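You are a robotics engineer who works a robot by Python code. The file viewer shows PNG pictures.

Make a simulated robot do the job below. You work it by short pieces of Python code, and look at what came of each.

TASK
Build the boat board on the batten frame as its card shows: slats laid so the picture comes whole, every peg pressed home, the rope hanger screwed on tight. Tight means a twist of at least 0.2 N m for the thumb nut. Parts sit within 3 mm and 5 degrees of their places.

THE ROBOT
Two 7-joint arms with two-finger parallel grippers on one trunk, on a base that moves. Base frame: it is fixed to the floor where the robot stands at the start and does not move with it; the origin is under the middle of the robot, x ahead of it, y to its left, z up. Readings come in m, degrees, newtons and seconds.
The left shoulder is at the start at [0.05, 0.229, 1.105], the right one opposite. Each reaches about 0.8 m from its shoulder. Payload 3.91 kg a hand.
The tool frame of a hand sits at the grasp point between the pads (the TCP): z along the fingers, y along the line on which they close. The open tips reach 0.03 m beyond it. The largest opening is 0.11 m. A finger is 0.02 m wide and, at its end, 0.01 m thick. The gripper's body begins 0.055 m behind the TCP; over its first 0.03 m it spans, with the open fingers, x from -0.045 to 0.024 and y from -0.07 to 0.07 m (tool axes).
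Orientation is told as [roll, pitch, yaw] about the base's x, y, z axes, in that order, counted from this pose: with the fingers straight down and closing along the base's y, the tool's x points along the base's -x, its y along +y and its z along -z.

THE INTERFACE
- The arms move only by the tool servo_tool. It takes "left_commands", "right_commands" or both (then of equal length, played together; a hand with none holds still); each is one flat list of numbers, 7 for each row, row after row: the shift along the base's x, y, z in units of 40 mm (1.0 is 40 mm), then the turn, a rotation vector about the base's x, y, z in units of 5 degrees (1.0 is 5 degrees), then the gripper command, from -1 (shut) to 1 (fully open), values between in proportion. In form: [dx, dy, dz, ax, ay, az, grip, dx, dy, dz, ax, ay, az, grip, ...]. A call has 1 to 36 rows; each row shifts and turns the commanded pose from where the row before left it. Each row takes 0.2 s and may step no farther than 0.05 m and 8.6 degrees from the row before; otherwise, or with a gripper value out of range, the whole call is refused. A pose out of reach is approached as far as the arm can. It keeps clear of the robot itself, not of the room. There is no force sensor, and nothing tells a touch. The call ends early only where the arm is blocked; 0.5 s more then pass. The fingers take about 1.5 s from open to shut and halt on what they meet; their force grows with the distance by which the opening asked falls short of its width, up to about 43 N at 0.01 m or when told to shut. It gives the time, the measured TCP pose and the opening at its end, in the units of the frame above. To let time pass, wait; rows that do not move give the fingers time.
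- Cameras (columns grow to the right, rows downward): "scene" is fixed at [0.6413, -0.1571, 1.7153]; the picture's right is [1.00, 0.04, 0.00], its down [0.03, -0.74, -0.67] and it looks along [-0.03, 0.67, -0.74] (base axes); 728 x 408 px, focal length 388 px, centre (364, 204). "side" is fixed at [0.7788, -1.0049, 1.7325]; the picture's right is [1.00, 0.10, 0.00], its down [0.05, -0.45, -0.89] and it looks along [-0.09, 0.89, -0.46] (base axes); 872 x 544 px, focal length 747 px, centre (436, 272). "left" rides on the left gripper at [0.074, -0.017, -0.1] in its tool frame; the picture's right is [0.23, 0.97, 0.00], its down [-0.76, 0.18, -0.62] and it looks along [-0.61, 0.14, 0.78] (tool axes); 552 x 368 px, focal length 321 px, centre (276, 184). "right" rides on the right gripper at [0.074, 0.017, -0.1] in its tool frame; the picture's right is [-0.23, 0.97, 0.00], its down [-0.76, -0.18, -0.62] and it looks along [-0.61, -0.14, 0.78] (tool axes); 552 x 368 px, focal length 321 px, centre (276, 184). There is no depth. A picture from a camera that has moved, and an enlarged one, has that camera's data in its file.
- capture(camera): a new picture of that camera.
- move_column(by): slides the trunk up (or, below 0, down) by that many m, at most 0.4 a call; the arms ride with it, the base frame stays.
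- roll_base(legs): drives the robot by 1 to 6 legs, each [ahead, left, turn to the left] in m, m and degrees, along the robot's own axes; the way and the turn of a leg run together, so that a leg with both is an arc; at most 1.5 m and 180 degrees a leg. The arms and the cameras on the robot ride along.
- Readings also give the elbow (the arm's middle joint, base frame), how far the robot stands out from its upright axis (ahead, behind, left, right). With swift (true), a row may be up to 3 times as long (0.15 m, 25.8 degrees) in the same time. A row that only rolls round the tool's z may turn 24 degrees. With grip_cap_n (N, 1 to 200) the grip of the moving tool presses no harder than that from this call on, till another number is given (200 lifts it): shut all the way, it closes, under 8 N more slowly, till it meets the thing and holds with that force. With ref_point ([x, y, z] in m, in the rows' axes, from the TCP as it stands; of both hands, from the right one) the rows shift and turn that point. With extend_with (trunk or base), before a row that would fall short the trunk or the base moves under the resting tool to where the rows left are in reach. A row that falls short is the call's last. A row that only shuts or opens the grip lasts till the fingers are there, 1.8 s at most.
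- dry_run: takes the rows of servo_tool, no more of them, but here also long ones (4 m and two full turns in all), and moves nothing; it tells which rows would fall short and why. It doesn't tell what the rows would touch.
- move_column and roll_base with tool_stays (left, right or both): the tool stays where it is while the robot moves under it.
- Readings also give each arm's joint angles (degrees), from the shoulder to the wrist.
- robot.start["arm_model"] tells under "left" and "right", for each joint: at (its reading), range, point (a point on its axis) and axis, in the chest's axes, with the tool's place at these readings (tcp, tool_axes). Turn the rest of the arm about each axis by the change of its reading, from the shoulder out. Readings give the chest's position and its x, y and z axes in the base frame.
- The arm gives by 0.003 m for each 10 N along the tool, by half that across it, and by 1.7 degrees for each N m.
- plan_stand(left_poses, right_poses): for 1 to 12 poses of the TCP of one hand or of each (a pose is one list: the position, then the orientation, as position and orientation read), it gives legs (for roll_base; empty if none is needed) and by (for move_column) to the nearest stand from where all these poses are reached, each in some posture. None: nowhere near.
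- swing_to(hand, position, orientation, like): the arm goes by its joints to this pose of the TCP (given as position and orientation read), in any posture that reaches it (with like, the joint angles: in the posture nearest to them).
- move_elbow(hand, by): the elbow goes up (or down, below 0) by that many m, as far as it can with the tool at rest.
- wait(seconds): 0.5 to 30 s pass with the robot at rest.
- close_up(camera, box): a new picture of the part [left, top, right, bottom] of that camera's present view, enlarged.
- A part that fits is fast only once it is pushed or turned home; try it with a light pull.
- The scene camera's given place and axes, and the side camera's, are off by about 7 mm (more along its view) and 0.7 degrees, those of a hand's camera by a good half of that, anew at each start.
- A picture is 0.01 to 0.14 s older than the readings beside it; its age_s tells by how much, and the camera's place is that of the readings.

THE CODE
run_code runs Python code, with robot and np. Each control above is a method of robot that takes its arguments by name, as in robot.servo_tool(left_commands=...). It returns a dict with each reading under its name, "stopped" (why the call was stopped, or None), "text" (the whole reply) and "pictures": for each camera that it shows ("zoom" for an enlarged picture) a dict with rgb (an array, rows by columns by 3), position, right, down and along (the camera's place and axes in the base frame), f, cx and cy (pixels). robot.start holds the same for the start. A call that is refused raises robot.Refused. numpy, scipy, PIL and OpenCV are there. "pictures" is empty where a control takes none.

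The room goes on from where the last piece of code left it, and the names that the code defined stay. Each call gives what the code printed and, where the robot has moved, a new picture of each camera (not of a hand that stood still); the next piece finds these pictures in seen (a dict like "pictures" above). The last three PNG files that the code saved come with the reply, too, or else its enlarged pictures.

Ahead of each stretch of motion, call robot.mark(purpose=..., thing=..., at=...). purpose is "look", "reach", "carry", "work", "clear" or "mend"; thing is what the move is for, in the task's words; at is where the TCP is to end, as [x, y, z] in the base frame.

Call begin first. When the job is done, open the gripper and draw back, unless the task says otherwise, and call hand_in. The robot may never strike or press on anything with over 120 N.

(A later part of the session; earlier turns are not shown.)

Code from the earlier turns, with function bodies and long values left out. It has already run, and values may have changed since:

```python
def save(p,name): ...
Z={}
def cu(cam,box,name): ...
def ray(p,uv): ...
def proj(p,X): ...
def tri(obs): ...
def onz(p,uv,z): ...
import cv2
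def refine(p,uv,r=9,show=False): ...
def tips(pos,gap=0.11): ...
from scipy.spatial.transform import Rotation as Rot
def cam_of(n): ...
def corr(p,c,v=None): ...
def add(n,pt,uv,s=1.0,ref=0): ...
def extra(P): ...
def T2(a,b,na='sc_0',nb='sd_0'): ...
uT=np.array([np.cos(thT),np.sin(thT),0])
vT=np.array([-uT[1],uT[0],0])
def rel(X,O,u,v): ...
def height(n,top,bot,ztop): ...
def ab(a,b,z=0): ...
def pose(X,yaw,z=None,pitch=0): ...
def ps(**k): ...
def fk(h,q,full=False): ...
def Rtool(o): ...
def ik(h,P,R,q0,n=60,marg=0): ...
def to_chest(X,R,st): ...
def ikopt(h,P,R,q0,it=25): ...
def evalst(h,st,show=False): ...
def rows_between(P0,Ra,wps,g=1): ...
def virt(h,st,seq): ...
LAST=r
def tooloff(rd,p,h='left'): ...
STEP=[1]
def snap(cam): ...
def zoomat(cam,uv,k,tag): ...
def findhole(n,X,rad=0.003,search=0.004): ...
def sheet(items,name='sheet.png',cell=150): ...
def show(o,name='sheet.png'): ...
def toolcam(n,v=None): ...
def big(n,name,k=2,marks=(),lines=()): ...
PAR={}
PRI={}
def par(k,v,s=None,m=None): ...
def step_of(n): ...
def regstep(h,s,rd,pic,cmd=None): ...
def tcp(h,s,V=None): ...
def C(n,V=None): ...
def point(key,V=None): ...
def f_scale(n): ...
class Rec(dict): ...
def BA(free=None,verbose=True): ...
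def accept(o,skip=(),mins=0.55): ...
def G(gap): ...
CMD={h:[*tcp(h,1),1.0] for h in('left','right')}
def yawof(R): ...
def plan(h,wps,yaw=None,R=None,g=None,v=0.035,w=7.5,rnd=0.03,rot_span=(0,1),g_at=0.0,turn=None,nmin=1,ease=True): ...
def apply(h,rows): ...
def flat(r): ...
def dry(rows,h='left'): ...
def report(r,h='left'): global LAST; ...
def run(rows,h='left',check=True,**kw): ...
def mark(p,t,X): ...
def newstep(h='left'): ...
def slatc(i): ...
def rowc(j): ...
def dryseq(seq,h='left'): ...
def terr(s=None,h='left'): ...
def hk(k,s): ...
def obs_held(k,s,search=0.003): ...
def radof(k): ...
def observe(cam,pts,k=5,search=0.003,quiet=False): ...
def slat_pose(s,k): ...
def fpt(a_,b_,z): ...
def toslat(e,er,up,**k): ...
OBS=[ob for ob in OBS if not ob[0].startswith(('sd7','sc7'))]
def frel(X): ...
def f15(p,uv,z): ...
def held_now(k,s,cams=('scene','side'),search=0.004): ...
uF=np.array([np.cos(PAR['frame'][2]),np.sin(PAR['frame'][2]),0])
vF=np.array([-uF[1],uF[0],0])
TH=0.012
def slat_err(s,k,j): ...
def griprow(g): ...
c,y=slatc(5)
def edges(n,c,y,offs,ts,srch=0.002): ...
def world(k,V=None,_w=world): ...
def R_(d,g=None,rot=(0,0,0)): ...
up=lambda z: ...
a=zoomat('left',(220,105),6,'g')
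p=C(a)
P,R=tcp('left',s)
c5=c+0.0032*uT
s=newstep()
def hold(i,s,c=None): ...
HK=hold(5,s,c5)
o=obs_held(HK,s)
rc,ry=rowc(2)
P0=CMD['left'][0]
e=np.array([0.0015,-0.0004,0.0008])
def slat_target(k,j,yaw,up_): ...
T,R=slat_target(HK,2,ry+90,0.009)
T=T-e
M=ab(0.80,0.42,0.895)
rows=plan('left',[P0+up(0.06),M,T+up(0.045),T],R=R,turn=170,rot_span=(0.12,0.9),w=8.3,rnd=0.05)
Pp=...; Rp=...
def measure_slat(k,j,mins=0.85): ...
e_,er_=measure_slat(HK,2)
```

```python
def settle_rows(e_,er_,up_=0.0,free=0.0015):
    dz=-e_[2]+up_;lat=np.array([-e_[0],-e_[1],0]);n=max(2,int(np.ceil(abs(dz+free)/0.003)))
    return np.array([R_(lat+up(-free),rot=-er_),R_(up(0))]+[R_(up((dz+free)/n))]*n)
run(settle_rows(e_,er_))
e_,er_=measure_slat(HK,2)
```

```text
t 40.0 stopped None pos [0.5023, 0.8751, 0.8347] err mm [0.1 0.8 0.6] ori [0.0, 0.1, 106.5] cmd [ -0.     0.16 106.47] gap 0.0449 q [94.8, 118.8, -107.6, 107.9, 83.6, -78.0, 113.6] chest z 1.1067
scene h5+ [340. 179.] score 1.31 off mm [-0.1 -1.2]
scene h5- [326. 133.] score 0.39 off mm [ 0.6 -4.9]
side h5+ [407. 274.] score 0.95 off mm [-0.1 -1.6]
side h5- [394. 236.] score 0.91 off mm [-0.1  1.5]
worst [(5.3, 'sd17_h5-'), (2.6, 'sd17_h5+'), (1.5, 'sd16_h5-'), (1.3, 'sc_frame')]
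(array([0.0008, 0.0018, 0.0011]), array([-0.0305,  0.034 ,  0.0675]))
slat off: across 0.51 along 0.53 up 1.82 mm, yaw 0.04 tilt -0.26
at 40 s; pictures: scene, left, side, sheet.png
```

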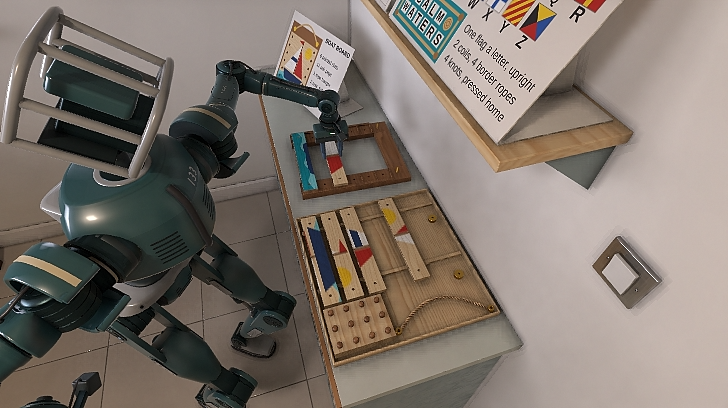

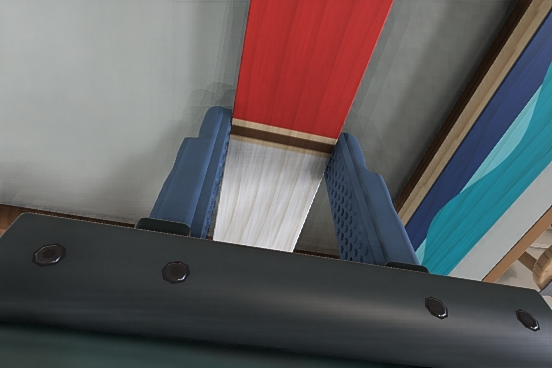

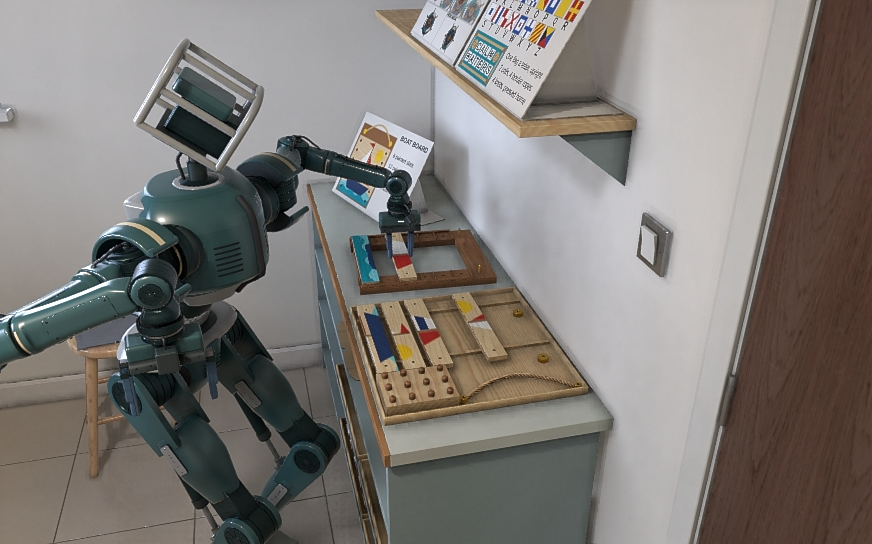

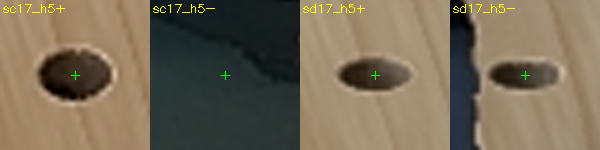

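```python
OBS=[ob for ob in OBS if not ob[0].startswith(('sd17','sc17'))];BA(verbose=0)
def ends(j,search=0.005,zg=0.0135,verbose=True):
    out=[];res={}
    for nm,b in(('near',-0.125),('far',0.125)):
        X=fpt(-0.125+0.05*j,b,zg);g=[]
        for cam in('scene','side'):
            n=zoomat(cam,proj(C(snap(cam)),X),6,f'e{j}{nm}');f=findhole(n,X,0.0038,search);p=C(n);sc=p['f']/((X-p['position'])@p['along']);out.append((n,None,f[0],f[1],f[2],sc))
            if f[1]>0.72 and np.abs(f[2]).max()<search*1000: g.append((n,f[0],f[1]))
        for n,uv,sc_ in g:
            oo,d=ray(C(n),uv);Y=oo+d*((X-oo)@vF)/(d@vF);print(nm,n[:2],'%.2f'%sc_,'if along ok',frel(Y)-[-125+50*j,0,12],'if seated',frel(onz(C(n),uv,PAR['z0'][0]+TH))-[-125+50*j,b*1000,12])
        if len(g)==2: print(nm,'TRI',frel(tri([(C(n),uv) for n,uv,_ in g])[0])-[-125+50*j,b*1000,12])
    show(out)
ends(2);ends(0)
```

```text
worst [(1.3, 'sc_frame'), (1.3, 'l1_fB'), (0.9, 'sd2_S3'), (0.9, 'l1_fA')]
near sc 1.31 if along ok [   0.5  -125.      3.07] if seated [1.06 3.08 0.  ]
near sd 0.97 if along ok [   0.52 -125.      3.31] if seated [1.49 6.32 0.  ]
near TRI [ 0.43 -0.5   3.57]
far sd 0.88 if along ok [  0.37 125.    -0.06] if seated [ 0.36 -0.13  0.  ]
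near sc 1.03 if along ok [   0.14 -125.      0.18] if seated [0.15 0.18 0.  ]
near sd 0.79 if along ok [   0.04 -125.     -0.01] if seated [ 0.04 -0.02  0.  ]
near TRI [ 0.13  0.42 -0.24]
far sc 1.12 if along ok [  0.17 125.     0.15] if seated [0.18 0.19 0.  ]
far sd 0.88 if along ok [  0.2  125.     0.01] if seated [0.2  0.02 0.  ]
far TRI [ 0.21  0.4  -0.17]
at 40 s; pictures: sheet.png
```

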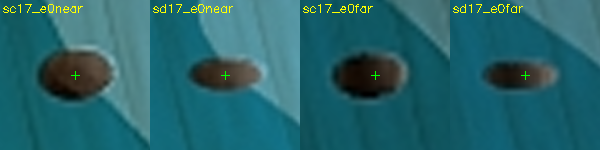

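```python
run(np.array([R_(0.0007*vF-0.0004*uF+up(0.0015)),R_(up(0)),R_(up(-0.0015))]))
STEP[0]+=1;ends(2)
```

```text
t 40.7 stopped None pos [0.5023, 0.8751, 0.8347] err mm [0.6 0.2 0.6] ori [0.0, 0.0, 106.4] cmd [ -0.     0.16 106.47] gap 0.0448 q [94.7, 118.8, -107.6, 107.9, 83.6, -78.0, 113.6] chest z 1.1066
near sc 1.32 if along ok [   0.5  -125.      3.07] if seated [1.06 3.08 0.  ]
near sd 0.96 if along ok [   0.52 -125.      3.31] if seated [1.49 6.32 0.  ]
near TRI [ 0.43 -0.5   3.57]
far sd 0.89 if along ok [  0.37 125.    -0.06] if seated [ 0.36 -0.13  0.  ]
at 41 s; pictures: scene, side, sheet.png
```

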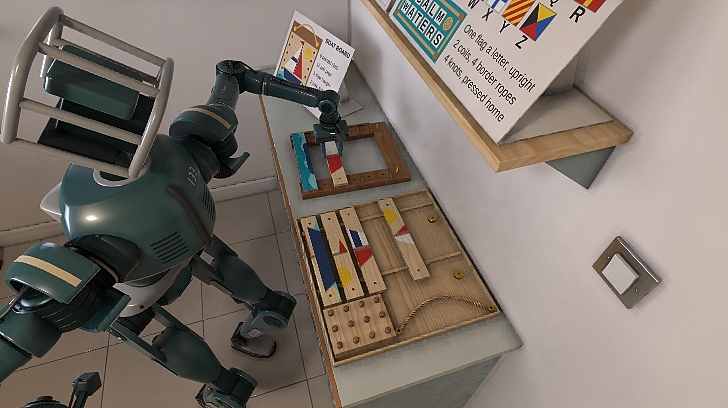

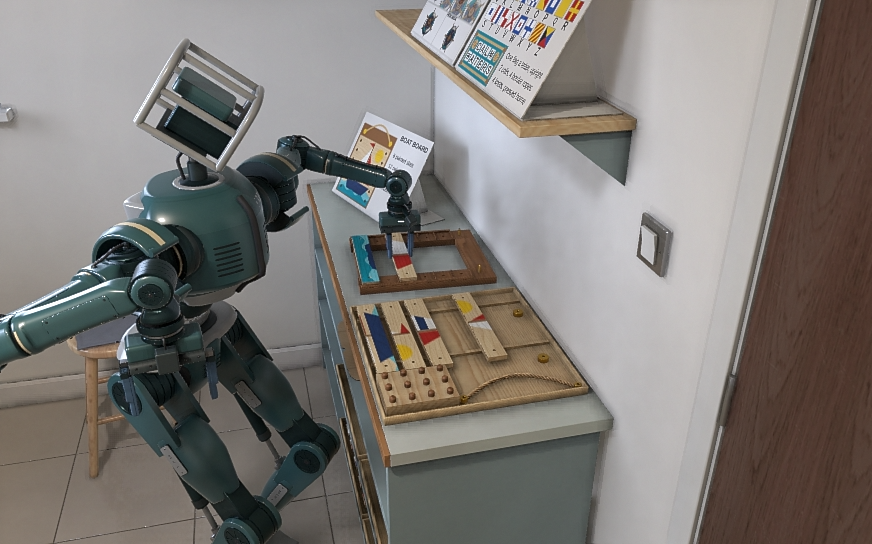

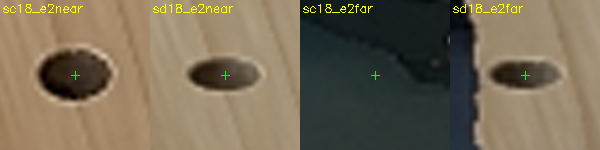

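```python
mark('mend','painted slat with the red and white sails',rc+[0,0,0.034])
run(np.array([R_(up(0.0035))]))
STEP[0]+=1;ends(2,zg=0.016)
```

```text
t 41.4 stopped None pos [0.5023, 0.8758, 0.8369] err mm [ 0.6  0.9 -0.7] ori [0.0, -0.1, 106.6] cmd [ -0.     0.16 106.47] gap 0.0448 q [94.6, 118.9, -107.1, 108.2, 83.6, -78.3, 113.7] chest z 1.1066
near sc 1.30 if along ok [   0.46 -125.      4.36] if seated [1.25 4.38 0.  ]
near sd 0.94 if along ok [   0.33 -125.      4.72] if seated [1.71 9.03 0.  ]
near TRI [ 0.27 -0.76  5.12]
far sd 0.92 if along ok [  0.36 125.     1.91] if seated [0.91 4.16 0.  ]
at 41 s; pictures: scene, side, sheet.png
```

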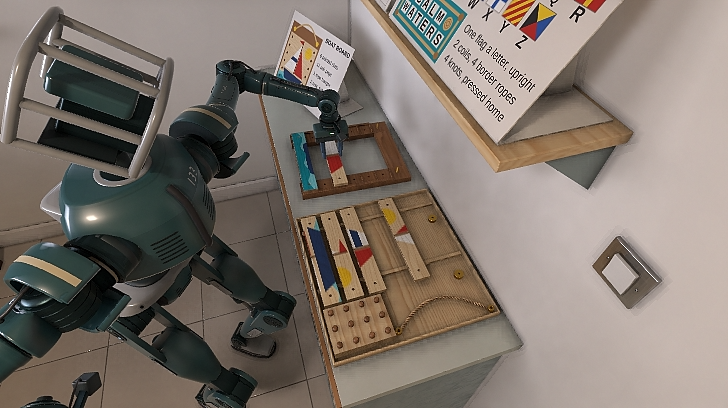

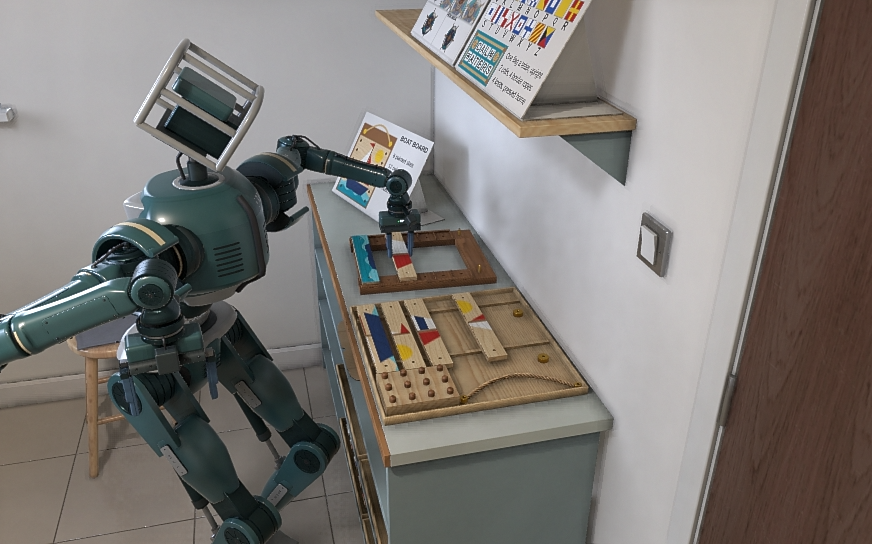

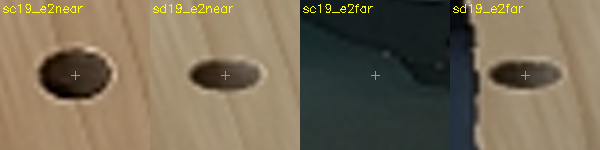

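```python
mark('carry','painted slat with the red and white sails',rc+[0,0,0.034])
run(np.array([R_(0.0014*vF-0.0002*uF),R_(up(0)),R_(up(-0.002)),R_(up(-0.0018))]))
STEP[0]+=1;ends(2)
```

```text
t 42.7 stopped None pos [0.5019, 0.877, 0.8344] err mm [0.8 0.9 0.6] ori [0.0, -0.2, 106.6] cmd [ -0.     0.16 106.47] gap 0.0448 q [94.4, 118.8, -107.5, 107.9, 83.5, -77.7, 113.6] chest z 1.1066
near sc 1.32 if along ok [   0.01 -125.      1.8 ] if seated [0.34 1.81 0.  ]
near sd 0.97 if along ok [   0.05 -125.      1.54] if seated [0.5  2.94 0.  ]
near TRI [0.12 0.55 1.26]
far sd 0.91 if along ok [  0.01 125.     1.71] if seated [0.51 3.73 0.  ]
at 43 s; pictures: scene, side, sheet.png
```

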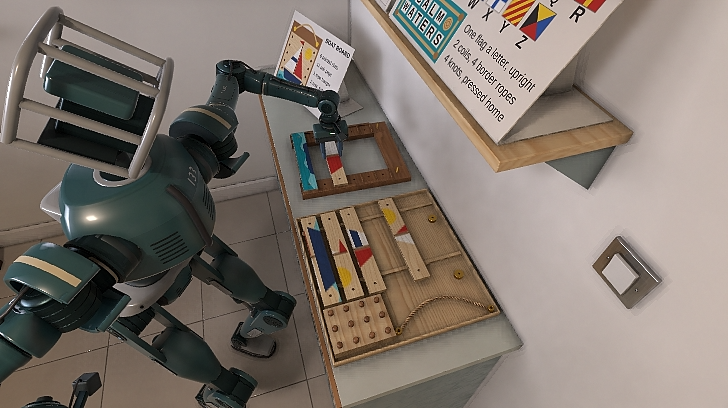

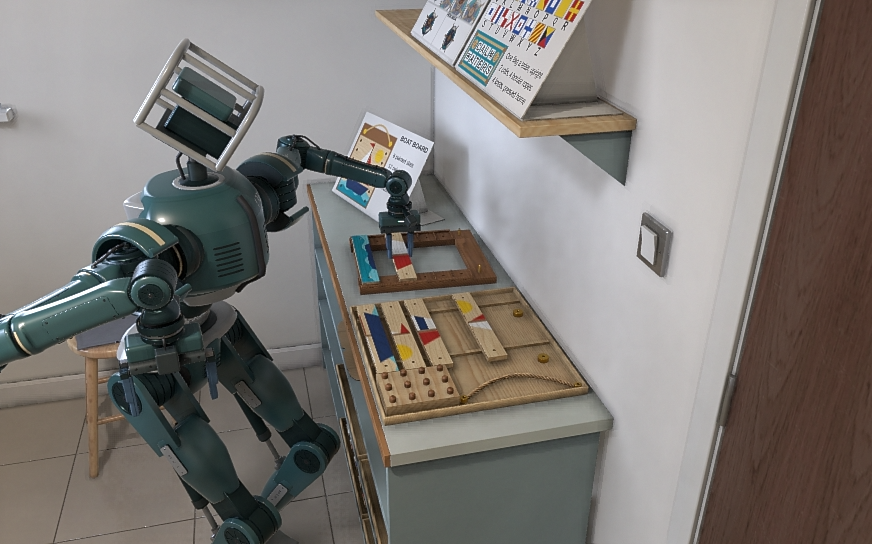

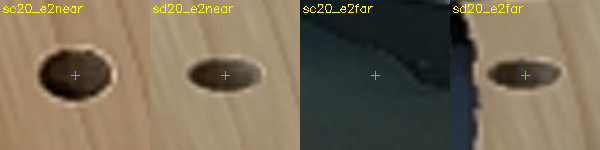

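```python
run(np.r_[[R_(-0.0004*vF+up(-0.0012))],griprow(G(0.058))])
STEP[0]+=1;ends(2)
```

```text
t 43.3 stopped None pos [0.5016, 0.877, 0.833] err mm [0.4 1.2 0.4] ori [0.2, 0.2, 106.5] cmd [ -0.     0.16 106.47] gap 0.0581 q [94.4, 118.9, -107.9, 107.6, 83.9, -77.3, 113.1] chest z 1.1066
near sc 1.31 if along ok [  -0.06 -125.     -0.49] if seated [-0.15 -0.49  0.  ]
near sd 0.99 if along ok [  -0.06 -125.     -0.36] if seated [-0.17 -0.68  0.  ]
near TRI [-0.11 -0.28 -0.21]
far sd 0.91 if along ok [ -0.13 125.    -0.24] if seated [-0.2  -0.51  0.  ]
at 43 s; pictures: scene, left, side, sheet.png
```

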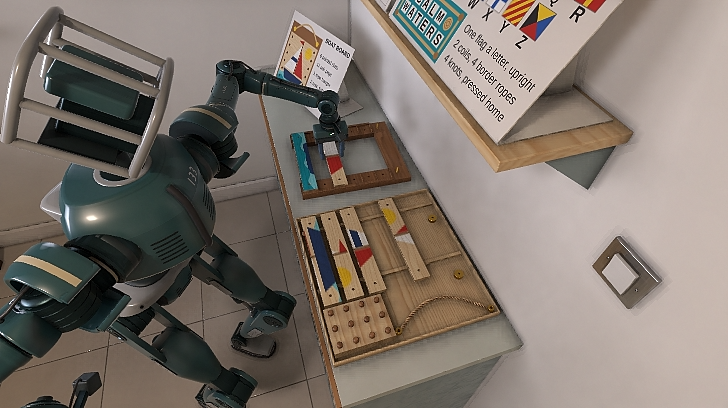

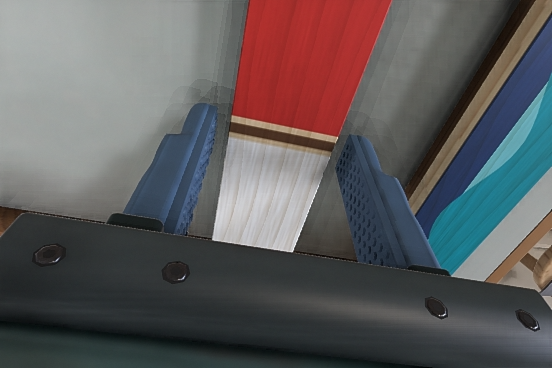

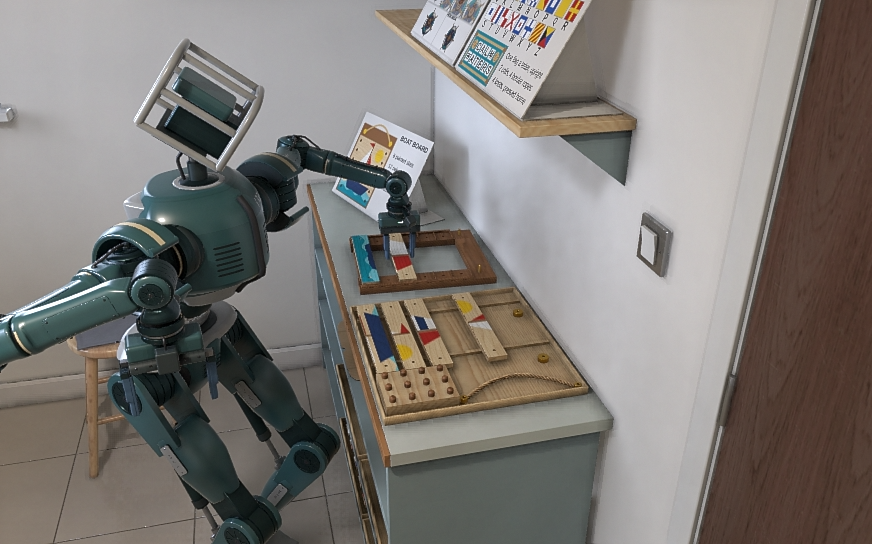

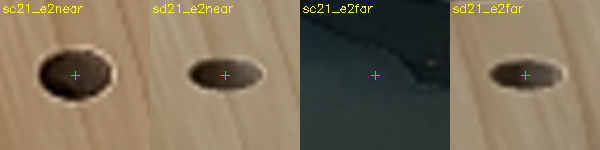

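```python
def pick_slat(i,yawoff,depth,gap,name,e=np.array([0.0008,0.0005,0.0]),turn=None,shift=0.0,close=True,**kw):
    c,y=slatc(i);T=c+shift*uT+up(0.03-depth)-e;P0=CMD['left'][0]
    mark('reach',name,T+e)
    rows=plan('left',[P0+up(0.05),T+up(0.055),T+up(0.012)],yaw=y+yawoff,g=G(gap),g_at=0.3,rot_span=(0.1,0.9),turn=turn,**kw)
    rows=np.r_[rows,[R_(up(-0.006),G(gap))]*2]
    run(rows)
    if close:
        assert LAST['left_position'][2]-CMD['left'][0][2]<0.003
        run(griprow(-1));return grabbed(i)
def grabbed(i):
    s=newstep();print(terr());k=hold(i,s);o=obs_held(k,s);show(o);accept(o,mins=0.85);BA(verbose=0);print(k,PAR[k]);return k
HK=pick_slat(4,90,0.008,0.058,'painted slat with the lower half of the sun')
```

```text
t 47.5 stopped None pos [0.7373, 0.5384, 0.8281] err mm [-0.5  0.5  0.9] ori [-0.3, 0.1, 109.7] cmd [  0.     0.   109.89] gap 0.0581 q [88.1, 49.9, -102.9, 80.1, 91.1, -75.6, 156.8] chest z 1.1025
t 48.5 stopped None pos [0.7373, 0.5384, 0.8281] err mm [-0.5  0.5  0.9] ori [-0.2, 0.0, 110.2] cmd [  0.     0.   109.89] gap 0.0453 q [88.0, 49.9, -102.8, 80.1, 91.0, -75.6, 157.3] chest z 1.1025
(array([0.0002, 0.0009, 0.0006]), array([ 0.0757, -0.1661,  0.3336]))
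scene h4+ [419. 270.] score 1.31 off mm [-0.4  0.1]
scene h4- [387. 205.] score 1.02 off mm [0.2 0.1]
side h4+ [494. 350.] score 1.07 off mm [-0.5  0.1]
side h4- [463. 298.] score 0.37 off mm [0.1 1.3]
worst [(1.3, 'sc_frame'), (1.3, 'l1_fB'), (1.0, 'sd2_S3'), (1.0, 'l1_fA')]
h4 [0.0006 0.     0.0226 0.     0.0006 0.0042]
at 49 s; pictures: scene, left, side, sheet.png
```

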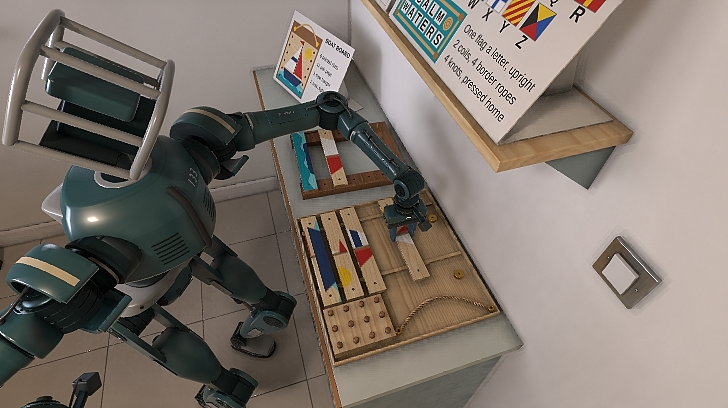

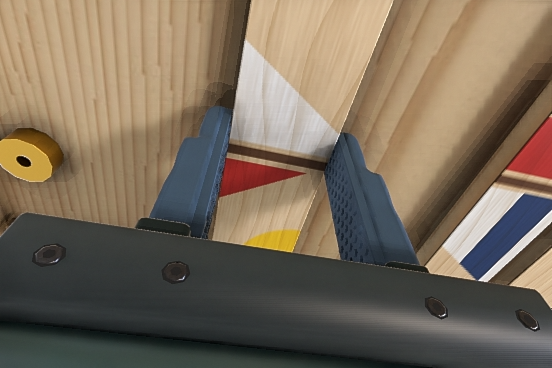

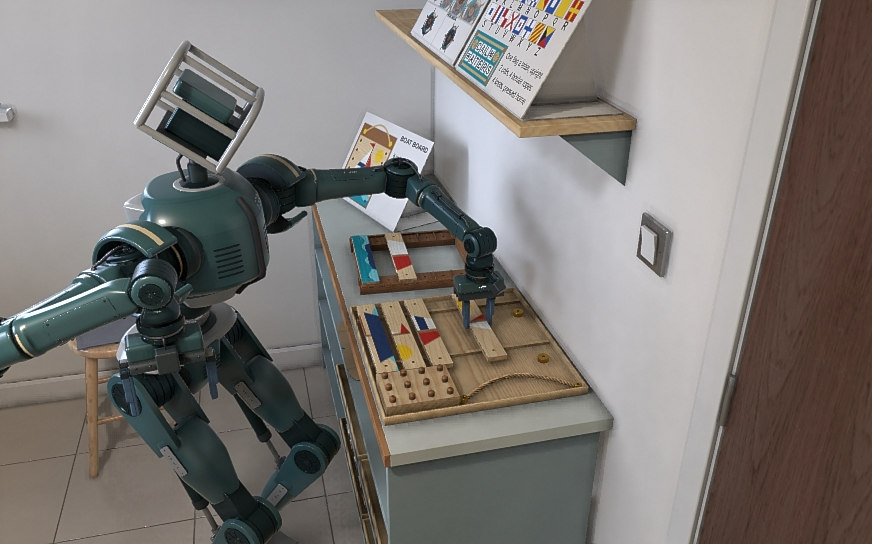

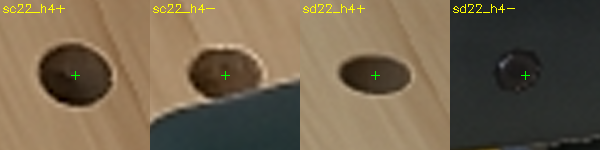

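```python
def sweep(rows):
    Pp,Rp=CMD['left'][0].copy(),CMD['left'][1].copy();A=[]
    for r_ in rows:
        Pp=Pp+r_[:3]*0.04;Rp=Rot.from_rotvec(np.radians(r_[3:6]*5)).as_matrix()@Rp
        A+=[[x@uT,x@vT] for x in [Pp+Rp@np.array([sx*0.15,sy*0.023,0.034]) for sx in(1,-1) for sy in(1,-1)]]
    A=np.array(A);print('sweep a',A[:,0].min().round(3),A[:,0].max().round(3),'b',A[:,1].min().round(3),A[:,1].max().round(3),'rows',len(rows));assert A[:,0].max()<1.02 and A[:,1].max()<0.83
def carry_slat(k,j,yawoff,up_,name,turn=None,M=None,e=np.array([0.001,0.0005,0.0002]),lift=0.06):
    rc,ry=rowc(j);P0=CMD['left'][0];T,R=slat_target(k,j,ry+yawoff,up_);T=T-e
    wp=[P0+up(lift)]+([M] if M is not None else [])+[T+up(0.045),T]
    rows=plan('left',wp,R=R,turn=turn,rot_span=(0.12,0.9),w=8.3,rnd=0.05);sweep(rows)
    mark('carry',name,rc+up(TH+PAR[k][2]));run(rows)
    k2=k+'b';par(k2,PAR[k],[0.0005,0.00015,0.0005,0.003,0.005,0.003]);return k2
HK=carry_slat(HK,4,-90,0.008,'painted slat with the lower half of the sun',turn=-180,M=ab(0.83,0.45,0.892))
e_,er_=measure_slat(HK,4);ends(4,zg=0.020)
```

```text
sweep a 0.684 0.99 b 0.105 0.797 rows 32
t 55.2 stopped None pos [0.597, 0.9039, 0.8424] err mm [-0.5  0.6  0.6] ori [-0.2, 0.1, -72.7] cmd [  0.    0.  -73.2] gap 0.0453 q [84.2, 100.9, -98.2, 85.8, 92.1, -76.3, -71.4] chest z 1.102
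scene h4b+ [351. 128.] score 0.18 off mm [ 0.4 -4.9]
scene h4b- [369. 173.] score 1.28 off mm [-0.6 -1.1]
side h4b+ [427. 231.] score 0.65 off mm [-1.4 -4.5]
side h4b- [444. 269.] score 0.92 off mm [-0.6 -1.1]
worst [(1.3, 'sc_frame'), (1.3, 'l1_fB'), (1.0, 'sd2_S3'), (0.9, 'l1_fA')]
(array([0.0005, 0.0007, 0.0005]), array([0.0445, 0.1933, 0.3954]))
slat off: across -0.64 along 0.58 up 8.63 mm, yaw 0.37 tilt 0.02
near sc 1.30 if along ok [  -0.09 -125.      9.17] if seated [2.6  9.26 0.  ]
near sd 0.97 if along ok [  -0.02 -125.      8.92] if seated [ 3.58 17.14  0.  ]
near TRI [0.08 0.54 8.63]
at 55 s; pictures: scene, left, side, sheet.png
```

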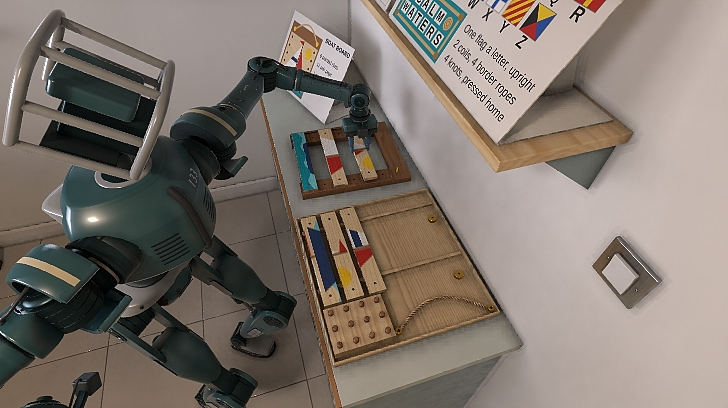

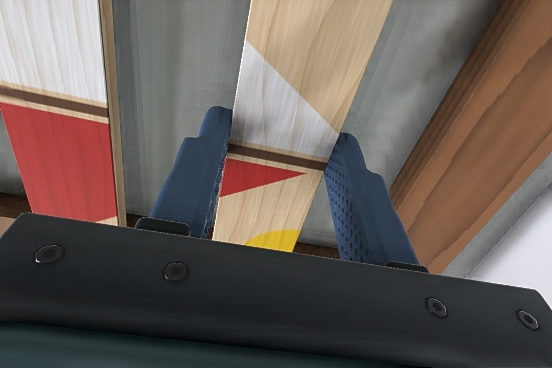

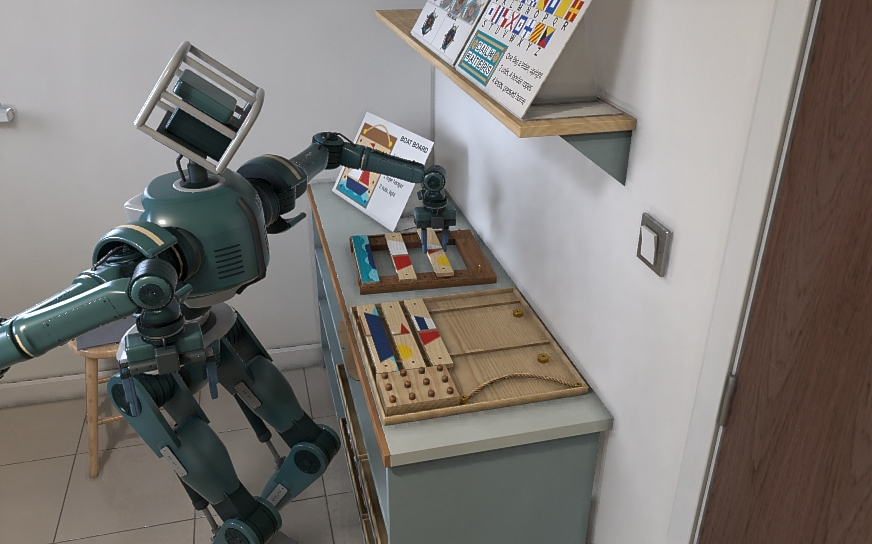

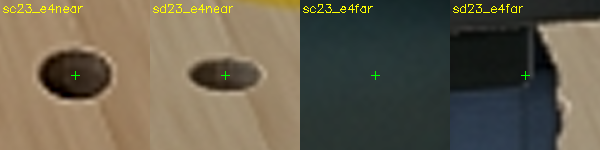

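```python
from scipy.ndimage import map_coordinates
def edgeoff(n,X0,X1,nrm,srch=0.0015,m=12,p=None):
    p=p or C(n);im=np.log(cv2.GaussianBlur(np.asarray(Z[n]['rgb']).astype(np.float32),(0,0),0.8)+8)
    d=np.arange(-srch,srch,0.00003);acc=np.zeros(len(d));cnt=0
    for t in np.linspace(0,1,m):
        uv=proj(p,X0+(X1-X0)*t+d[:,None]*nrm)-.5
        if uv.min()<0 or uv[:,0].max()>im.shape[1]-1 or uv[:,1].max()>im.shape[0]-1: continue
        acc+=np.linalg.norm(np.gradient(np.stack([map_coordinates(im[...,k],uv[:,::-1].T,order=3,prefilter=False) for k in range(3)],1),axis=0),axis=1);cnt+=1
    if cnt<m/2: return np.nan
    from scipy.ndimage import gaussian_filter1d
    return d[np.argmax(gaussian_filter1d(acc,3))]
def inhand(k):
    z=PAR[k][2];n0=snap('left');pt=toolcam(n0,PAR['left']);res=[]
    for (x0,x1) in((0.036,0.048),(0.02,0.032),(-0.05,-0.035)):
        row=[]
        for sy in(-1,1):
            if x0<0 and sy<0: row.append(np.nan);continue
            X0,X1=np.array([x0,sy*0.023,z]),np.array([x1,sy*0.023,z]);n=zoomat('left',proj(pt,(X0+X1)/2),5,'ed')
            row.append(sy*23+1000*edgeoff(n,X0,X1,np.array([0,1.,0]),p=toolcam(n,PAR['left'])))
        res.append(row)
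    res=np.array(res);print('edges',res.round(2).tolist(),'yaw in hand from +edge %.2f deg'%np.degrees((res[0,1]-res[2,1])/84.5),'model',np.degrees(PAR[k][5]).round(2));return res
inhand(HK)
# yaw of the hand against the seated neighbour
n0=snap('left');p=C(n0)
for b0,b1 in((0.04,0.055),(0.0,0.02),(-0.07,-0.05)):
    X0,X1=fpt(-0.025+0.023,b0,0.012),fpt(-0.025+0.023,b1,0.012);n=zoomat('left',proj(p,(X0+X1)/2),5,'ed');print(b0,1000*edgeoff(n,X0,X1,uF,0.001))
print(LAST['left_orientation'],yawof(tcp('left',STEP[0])[1]))
```

```text
edges [[-22.85, 22.73], [-22.91, 22.73], [nan, 22.82]] yaw in hand from +edge -0.06 deg model 0.27
0.04 nan
0.0 -0.1300000000000009
-0.07 0.10999999999999899
[-0.2, 0.1, -72.7] [ -0.1719   0.0991 -72.809 ]
at 55 s; pictures: 447_zoom.png, 448_zoom.png, 449_zoom.png
```

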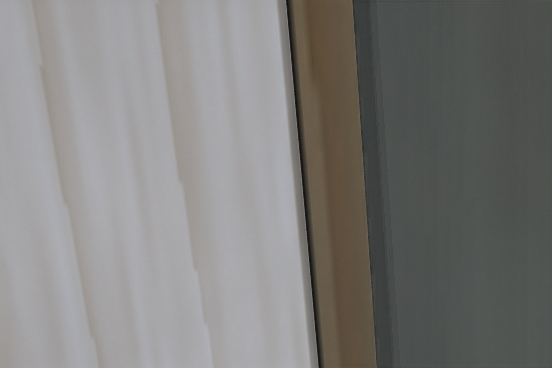

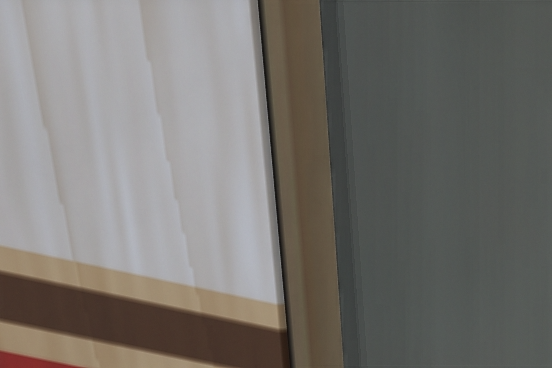

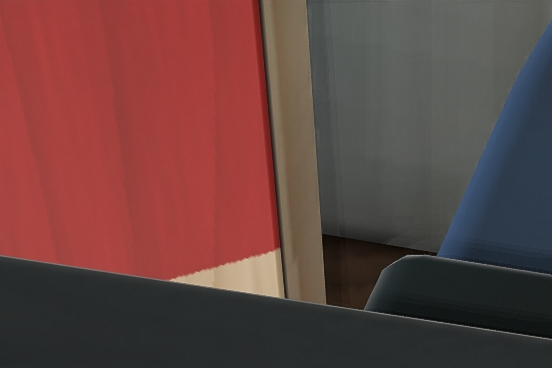

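```python
def rel_neighbour(k,j,jn,h):
    """held slat's yaw and middle against the seated slat jn, from the hand camera"""
    n0=snap('left');p=C(n0);sgn=np.sign(j-jn);an=-0.125+0.05*jn+sgn*0.023;pts=[]
    P,R=tcp('left',STEP[0]);dirn=np.sign(R[:,0]@vF)
    for x0,x1 in((0.025,0.04),(0.0,0.02),(-0.025,-0.005),(-0.05,-0.03),(-0.07,-0.05)):
        X0,X1=fpt(an,dirn*x0,TH),fpt(an,dirn*x1,TH);uv=proj(p,(X0+X1)/2)
        if not(10<uv[0]<542 and 10<uv[1]<200+uv[0]*0.14): continue
        n=zoomat('left',uv,5,'ed');pts.append((dirn*(x0+x1)/2*1000,1000*edgeoff(n,X0,X1,uF,0.0012)))
    pts=np.array([q for q in pts if np.isfinite(q[1])]);print('neighbour edge',pts.round(2).tolist())
    sl,ic=np.polyfit(pts[:,0],pts[:,1],1);hy=yawof(R)[2]-np.degrees(PAR['frame'][2]);hy=(hy+180)%180-90
    print('hand yaw by readings %.2f, by neighbour %.2f'%(hy,hy+np.degrees(sl)),'hand across %.2f'%(frel(P+R@[0,0,PAR[k][2]])[0]+125-50*j-ic))
run(np.array([R_(0.00095*uF+up(-0.0015),rot=(0,0,-0.48)),R_(up(-0.002))]))
s=newstep();ends(4,zg=0.017);inhand(HK);rel_neighbour(HK,4,2,0.005)
```

```text
t 55.9 stopped None pos [0.5987, 0.9037, 0.8392] err mm [0.3 0.1 0.9] ori [-0.2, 0.1, -73.3] cmd [  0.     0.   -73.68] gap 0.0453 q [83.9, 100.4, -98.6, 85.3, 92.3, -75.6, -72.0] chest z 1.102
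near sc 1.26 if along ok [   0.64 -125.      5.08] if seated [2.12 5.11 0.  ]
near sd 0.91 if along ok [   0.64 -125.      5.05] if seated [2.67 9.66 0.  ]
near TRI [0.66 0.07 5.01]
edges [[-22.85, 23.12], [-22.91, 22.73], [nan, 22.82]] yaw in hand from +edge 0.20 deg model 0.27
neighbour edge [[32.5, -0.33], [10.0, -0.33], [-15.0, -0.12], [-40.0, -0.09], [-60.0, -0.09]]
hand yaw by readings 0.12, by neighbour -0.06 hand across 0.86
at 56 s; pictures: scene, left, side, sheet.png
```

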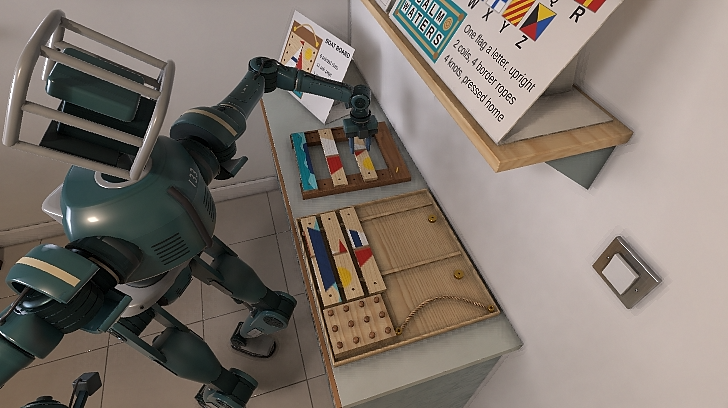

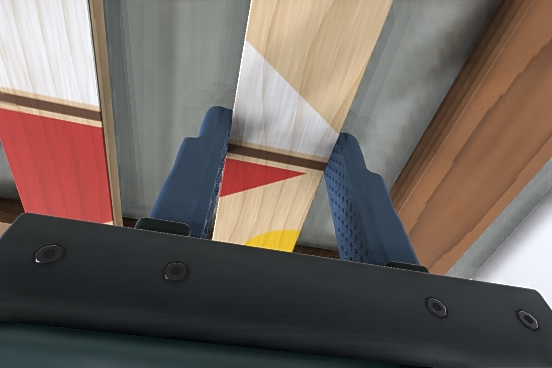

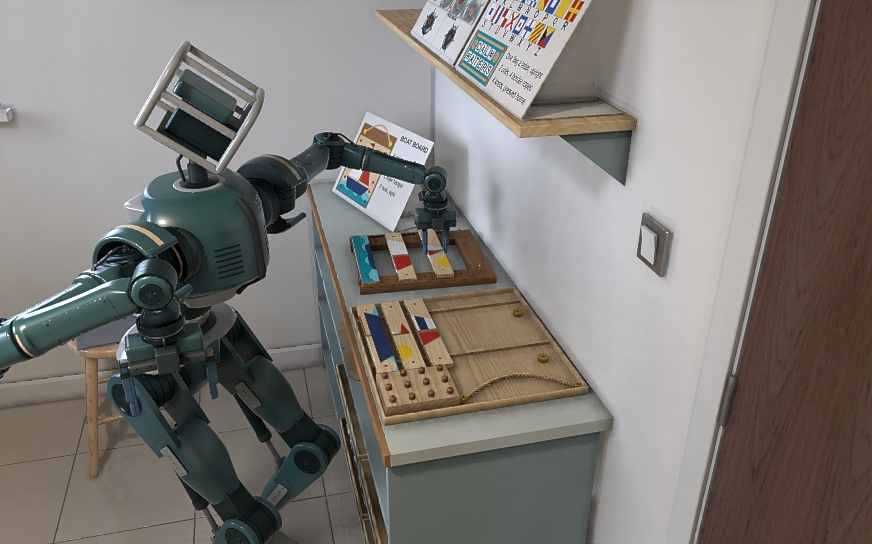

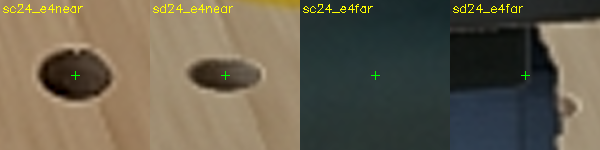

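```python
run(np.array([R_(-0.00065*uF+0.0002*vF+up(-0.0005)),R_(up(-0.002)),R_(up(-0.0025))]))
STEP[0]+=1;ends(4)
```

```text
t 56.8 stopped None pos [0.5977, 0.9048, 0.8339] err mm [-0.   1.2  0.6] ori [-0.2, 0.0, -73.3] cmd [  0.     0.   -73.68] gap 0.0453 q [83.4, 100.3, -99.2, 85.1, 92.6, -74.6, -72.1] chest z 1.102
near sc 1.28 if along ok [  -0.01 -125.      0.17] if seated [0.04 0.17 0.  ]
near sd 0.96 if along ok [   0.02 -125.      0.18] if seated [0.09 0.34 0.  ]
near TRI [ 0.   -0.01  0.18]
at 57 s; pictures: scene, left, side, sheet.png
```

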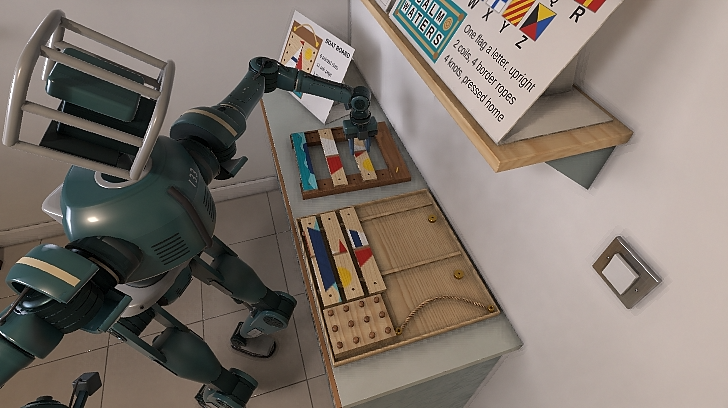

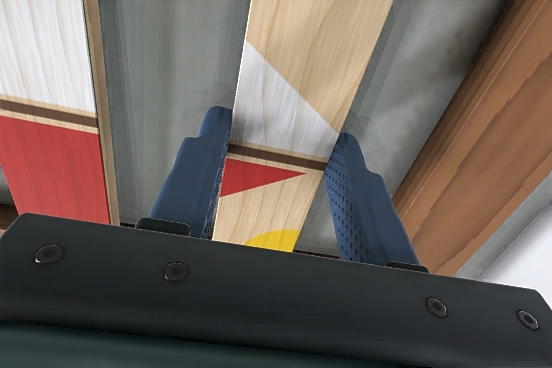

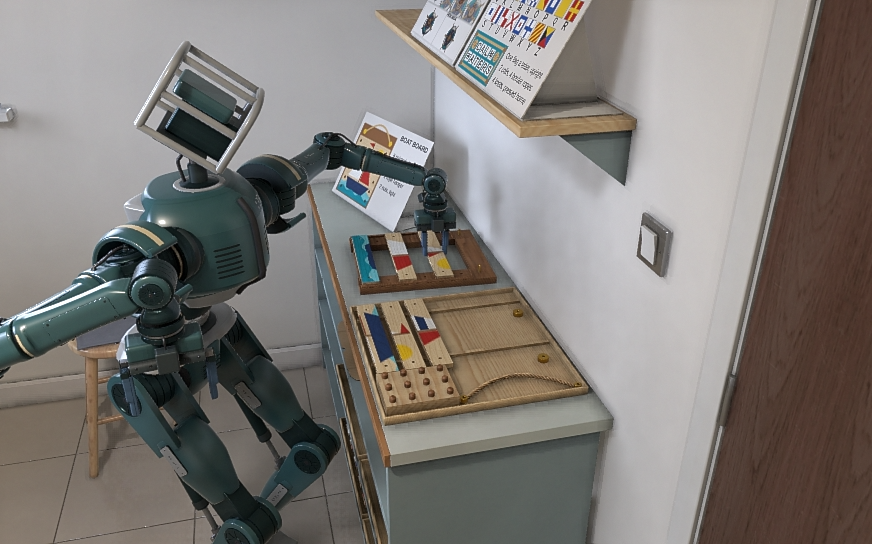

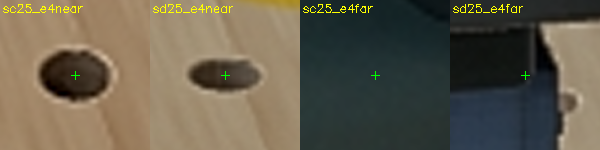

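```python
mark('clear','painted slat with the lower half of the sun',CMD['left'][0]+up(0.04))
run(griprow(G(0.053)))
HK=pick_slat(2,-90,0.0035,0.053,'painted slat with the striped sail',e=np.array([0.0007,0.0004,0.0003]),shift=0.0008)
inhand(HK);ends(4)
```

```text
t 57.6 stopped None pos [0.5977, 0.9048, 0.8339] err mm [-0.   1.2  0.6] ori [-0.2, 0.0, -73.3] cmd [  0.     0.   -73.68] gap 0.0532 q [83.4, 100.3, -99.3, 85.1, 92.6, -74.6, -72.1] chest z 1.102
t 61.8 stopped None pos [0.6203, 0.4931, 0.8326] err mm [-0.1  0.1  1.3] ori [0.0, 0.0, -69.7] cmd [  0.     0.   -70.11] gap 0.0532 q [81.2, 56.2, -94.1, 109.2, 81.4, -80.9, 1.1] chest z 1.1018
t 62.7 stopped None pos [0.6203, 0.4931, 0.8325] err mm [-0.1  0.1  1.2] ori [0.1, 0.0, -69.7] cmd [  0.     0.   -70.11] gap 0.0453 q [81.2, 56.2, -94.1, 109.2, 81.4, -80.9, 1.1] chest z 1.1018
(array([0.0013, 0.0004, 0.0005]), array([ 0.0285, -0.0873,  0.3621]))
scene h2+ [349. 214.] score 0.91 off mm [ 2.7 -3.8]
scene h2- [376. 283.] score 1.30 off mm [-0.6  0.1]
side h2+ [415. 304.] score 0.21 off mm [ 3.4 -2.4]
side h2- [441. 358.] score 1.04 off mm [-0.6  0.1]
worst [(1.7, 'sc26_h2+'), (1.3, 'sc_frame'), (1.3, 'l1_fB'), (1.0, 'sd2_S3')]
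h2 [0.0003 0.     0.0259 0.     0.0157 0.0137]
edges [[-22.76, 22.94], [-22.82, 22.85], [nan, 22.55]] yaw in hand from +edge 0.26 deg model 0.78
near sc 1.10 if along ok [   0.11 -125.      0.15] if seated [0.15 0.15 0.  ]
near sd 0.93 if along ok [  -0.16 -125.     -0.01] if seated [-0.17 -0.02  0.  ]
near TRI [ 0.04  0.28 -0.14]
at 63 s; pictures: scene, left, side, sheet.png
```

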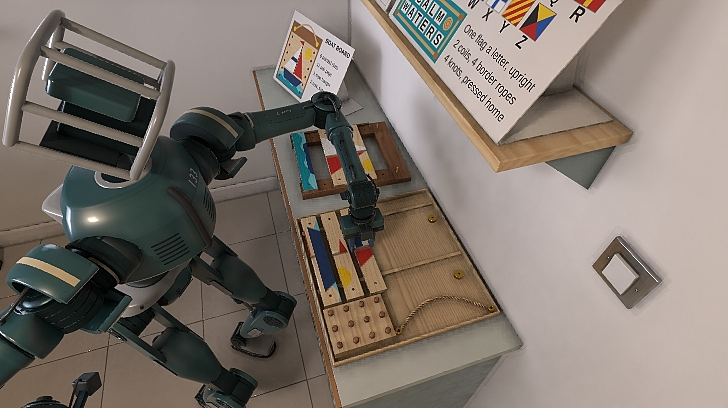

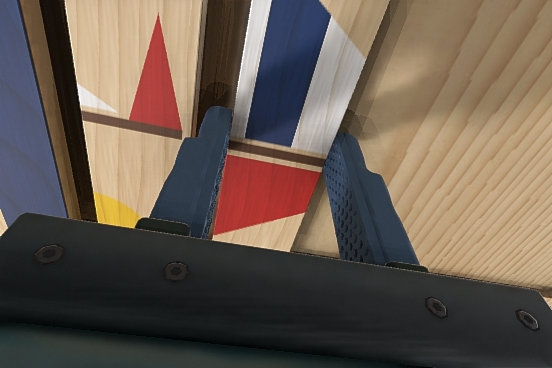

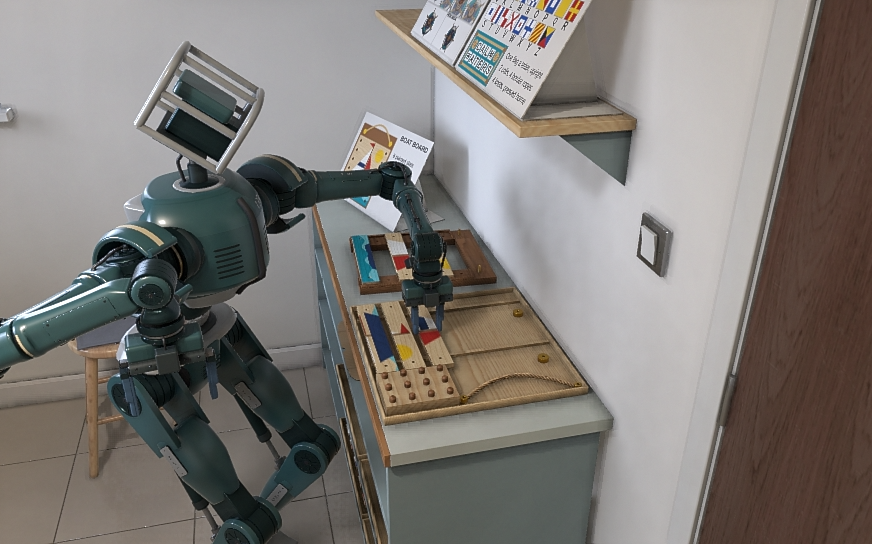

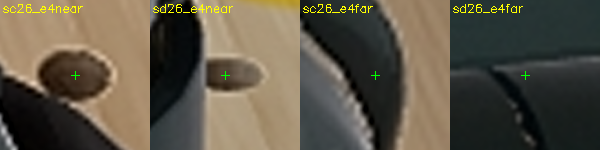

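```python
OBS=[ob for ob in OBS if ob[0]!='sc26_h2+'];PAR['h2']=PRI['h2'][0].copy();BA(verbose=0);print(PAR['h2'])
def accept(o,skip=(),mins=0.55,maxoff=2.6):
    for n,key,uv,s,off,sc in o:
        if n in skip or s<mins or np.abs(off).max()>maxoff: continue
        OBS.append((n,key,np.array(uv),max(0.5,0.0001*sc)))
HK=carry_slat(HK,3,-90,0.0085,'painted slat with the striped sail',lift=0.055)
e_,er_=measure_slat(HK,3);ends(3,zg=0.0205);inhand(HK);rel_neighbour(HK,3,2,0)
```

```text
worst [(1.3, 'sc_frame'), (1.3, 'l1_fB'), (1.0, 'sd2_S3'), (1.0, 'l1_fA')]
[ 0.0002 -0.      0.0267  0.      0.0001  0.0031]
sweep a 0.728 0.851 b 0.102 0.8 rows 17
t 66.6 stopped None pos [0.5507, 0.89, 0.8466] err mm [1.1 0.6 0.4] ori [0.0, 0.2, -73.0] cmd [  0.     0.   -73.27] gap 0.0452 q [82.8, 109.7, -97.3, 98.1, 90.3, -75.8, -67.8] chest z 1.1014
scene h2b+ [339. 129.] score 0.24 off mm [2.4 0. ]
scene h2b- [355. 175.] score 1.25 off mm [-1.  -0.7]
side h2b+ [411. 232.] score 0.61 off mm [-0.8 -0.6]
side h2b- [426. 270.] score 0.94 off mm [-1.  -0.9]
worst [(1.3, 'sc_frame'), (1.3, 'l1_fB'), (1.0, 'sd2_S3'), (0.9, 'l1_fA')]
(array([ 0.0015,  0.0005, -0.    ]), array([0.201 , 0.0727, 0.3004]))
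slat off: across 0.34 along 0.10 up 8.55 mm, yaw 0.24 tilt 0.12
near sc 1.25 if along ok [   0.92 -125.      8.42] if seated [2.93 8.49 0.  ]
near sd 0.94 if along ok [   0.79 -125.      8.36] if seated [ 3.71 16.05  0.  ]
near TRI [0.89 0.13 8.29]
edges [[-22.79, 23.15], [-22.88, 23.09], [nan, 23.48]] yaw in hand from +edge -0.22 deg model 0.24
neighbour edge [[32.5, -0.06], [10.0, -0.03], [-15.0, -1.08], [-40.0, 1.08], [-60.0, -0.42]]
hand yaw by readings 0.49, by neighbour 0.37 hand across 0.51
at 67 s; pictures: scene, left, side, sheet.png
```

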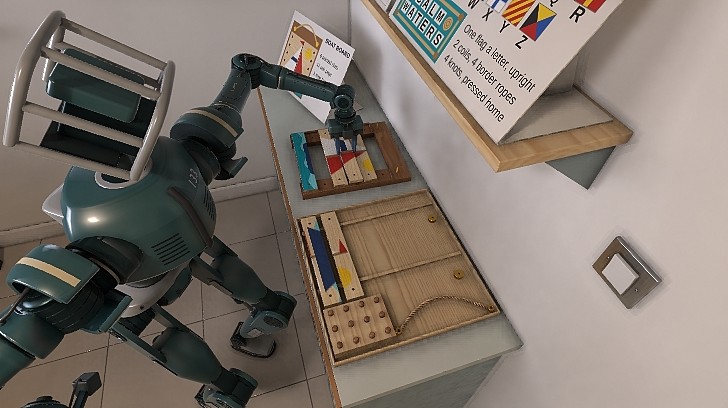

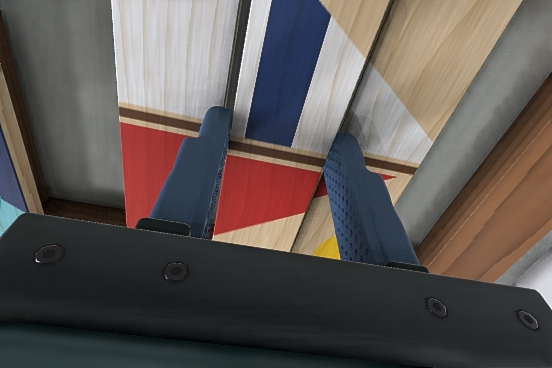

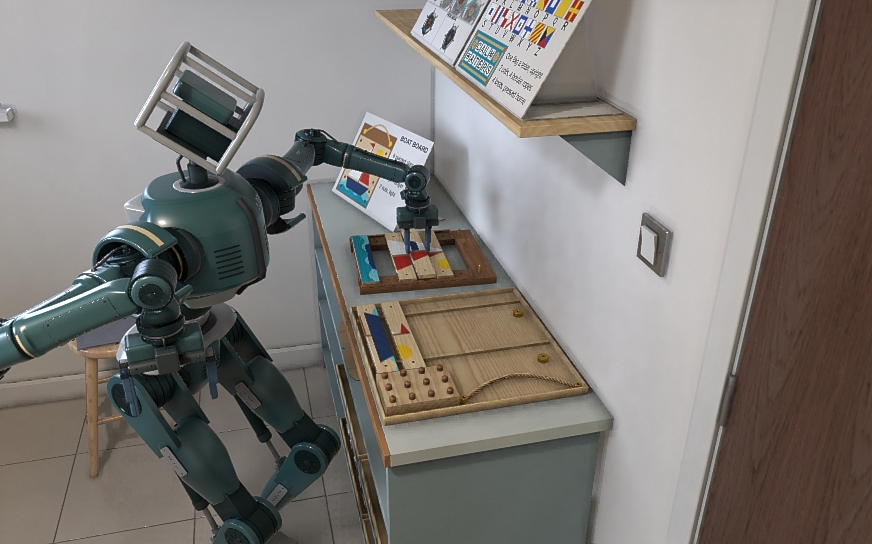

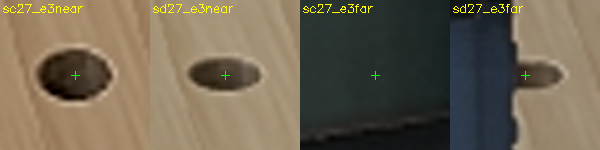

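```python
run(np.array([R_(-0.0005*uF+up(-0.0015),rot=(0,0,-0.26)),R_(up(-0.002))]))
def far_partial(j,zg):
    X=fpt(-0.125+0.05*j,0.125,zg);n=zoomat('side',proj(C(snap('side')),X),6,'fp');f=findhole(n,X,0.0038,0.002);oo,d=ray(C(n),f[0]);Y=oo+d*((X-oo)@vF)/(d@vF);print('far (side) %.2f'%f[1],frel(Y)-[-125+50*j,0,12])
s=newstep();ends(3,zg=0.017);far_partial(3,0.017)
```

```text
t 67.2 stopped None pos [0.5501, 0.8908, 0.8424] err mm [ 1.   1.5 -0.3] ori [-0.1, 0.1, -73.5] cmd [  0.     0.   -73.53] gap 0.0452 q [82.6, 109.7, -97.7, 98.2, 90.3, -75.1, -68.3] chest z 1.1014
near sc 1.28 if along ok [  -1.11 -125.      3.99] if seated [-0.18  4.    0.  ]
near sd 0.95 if along ok [  -1.21 -125.      4.33] if seated [0.29 8.28 0.  ]
near TRI [-1.31 -0.73  4.71]
far sd 0.72 if along ok [  0.32 125.     4.95] if seated [ 2.04 10.82  0.  ]
far (side) 0.73 [  0.14 125.     4.95]
at 67 s; pictures: scene, left, side, sheet.png
```

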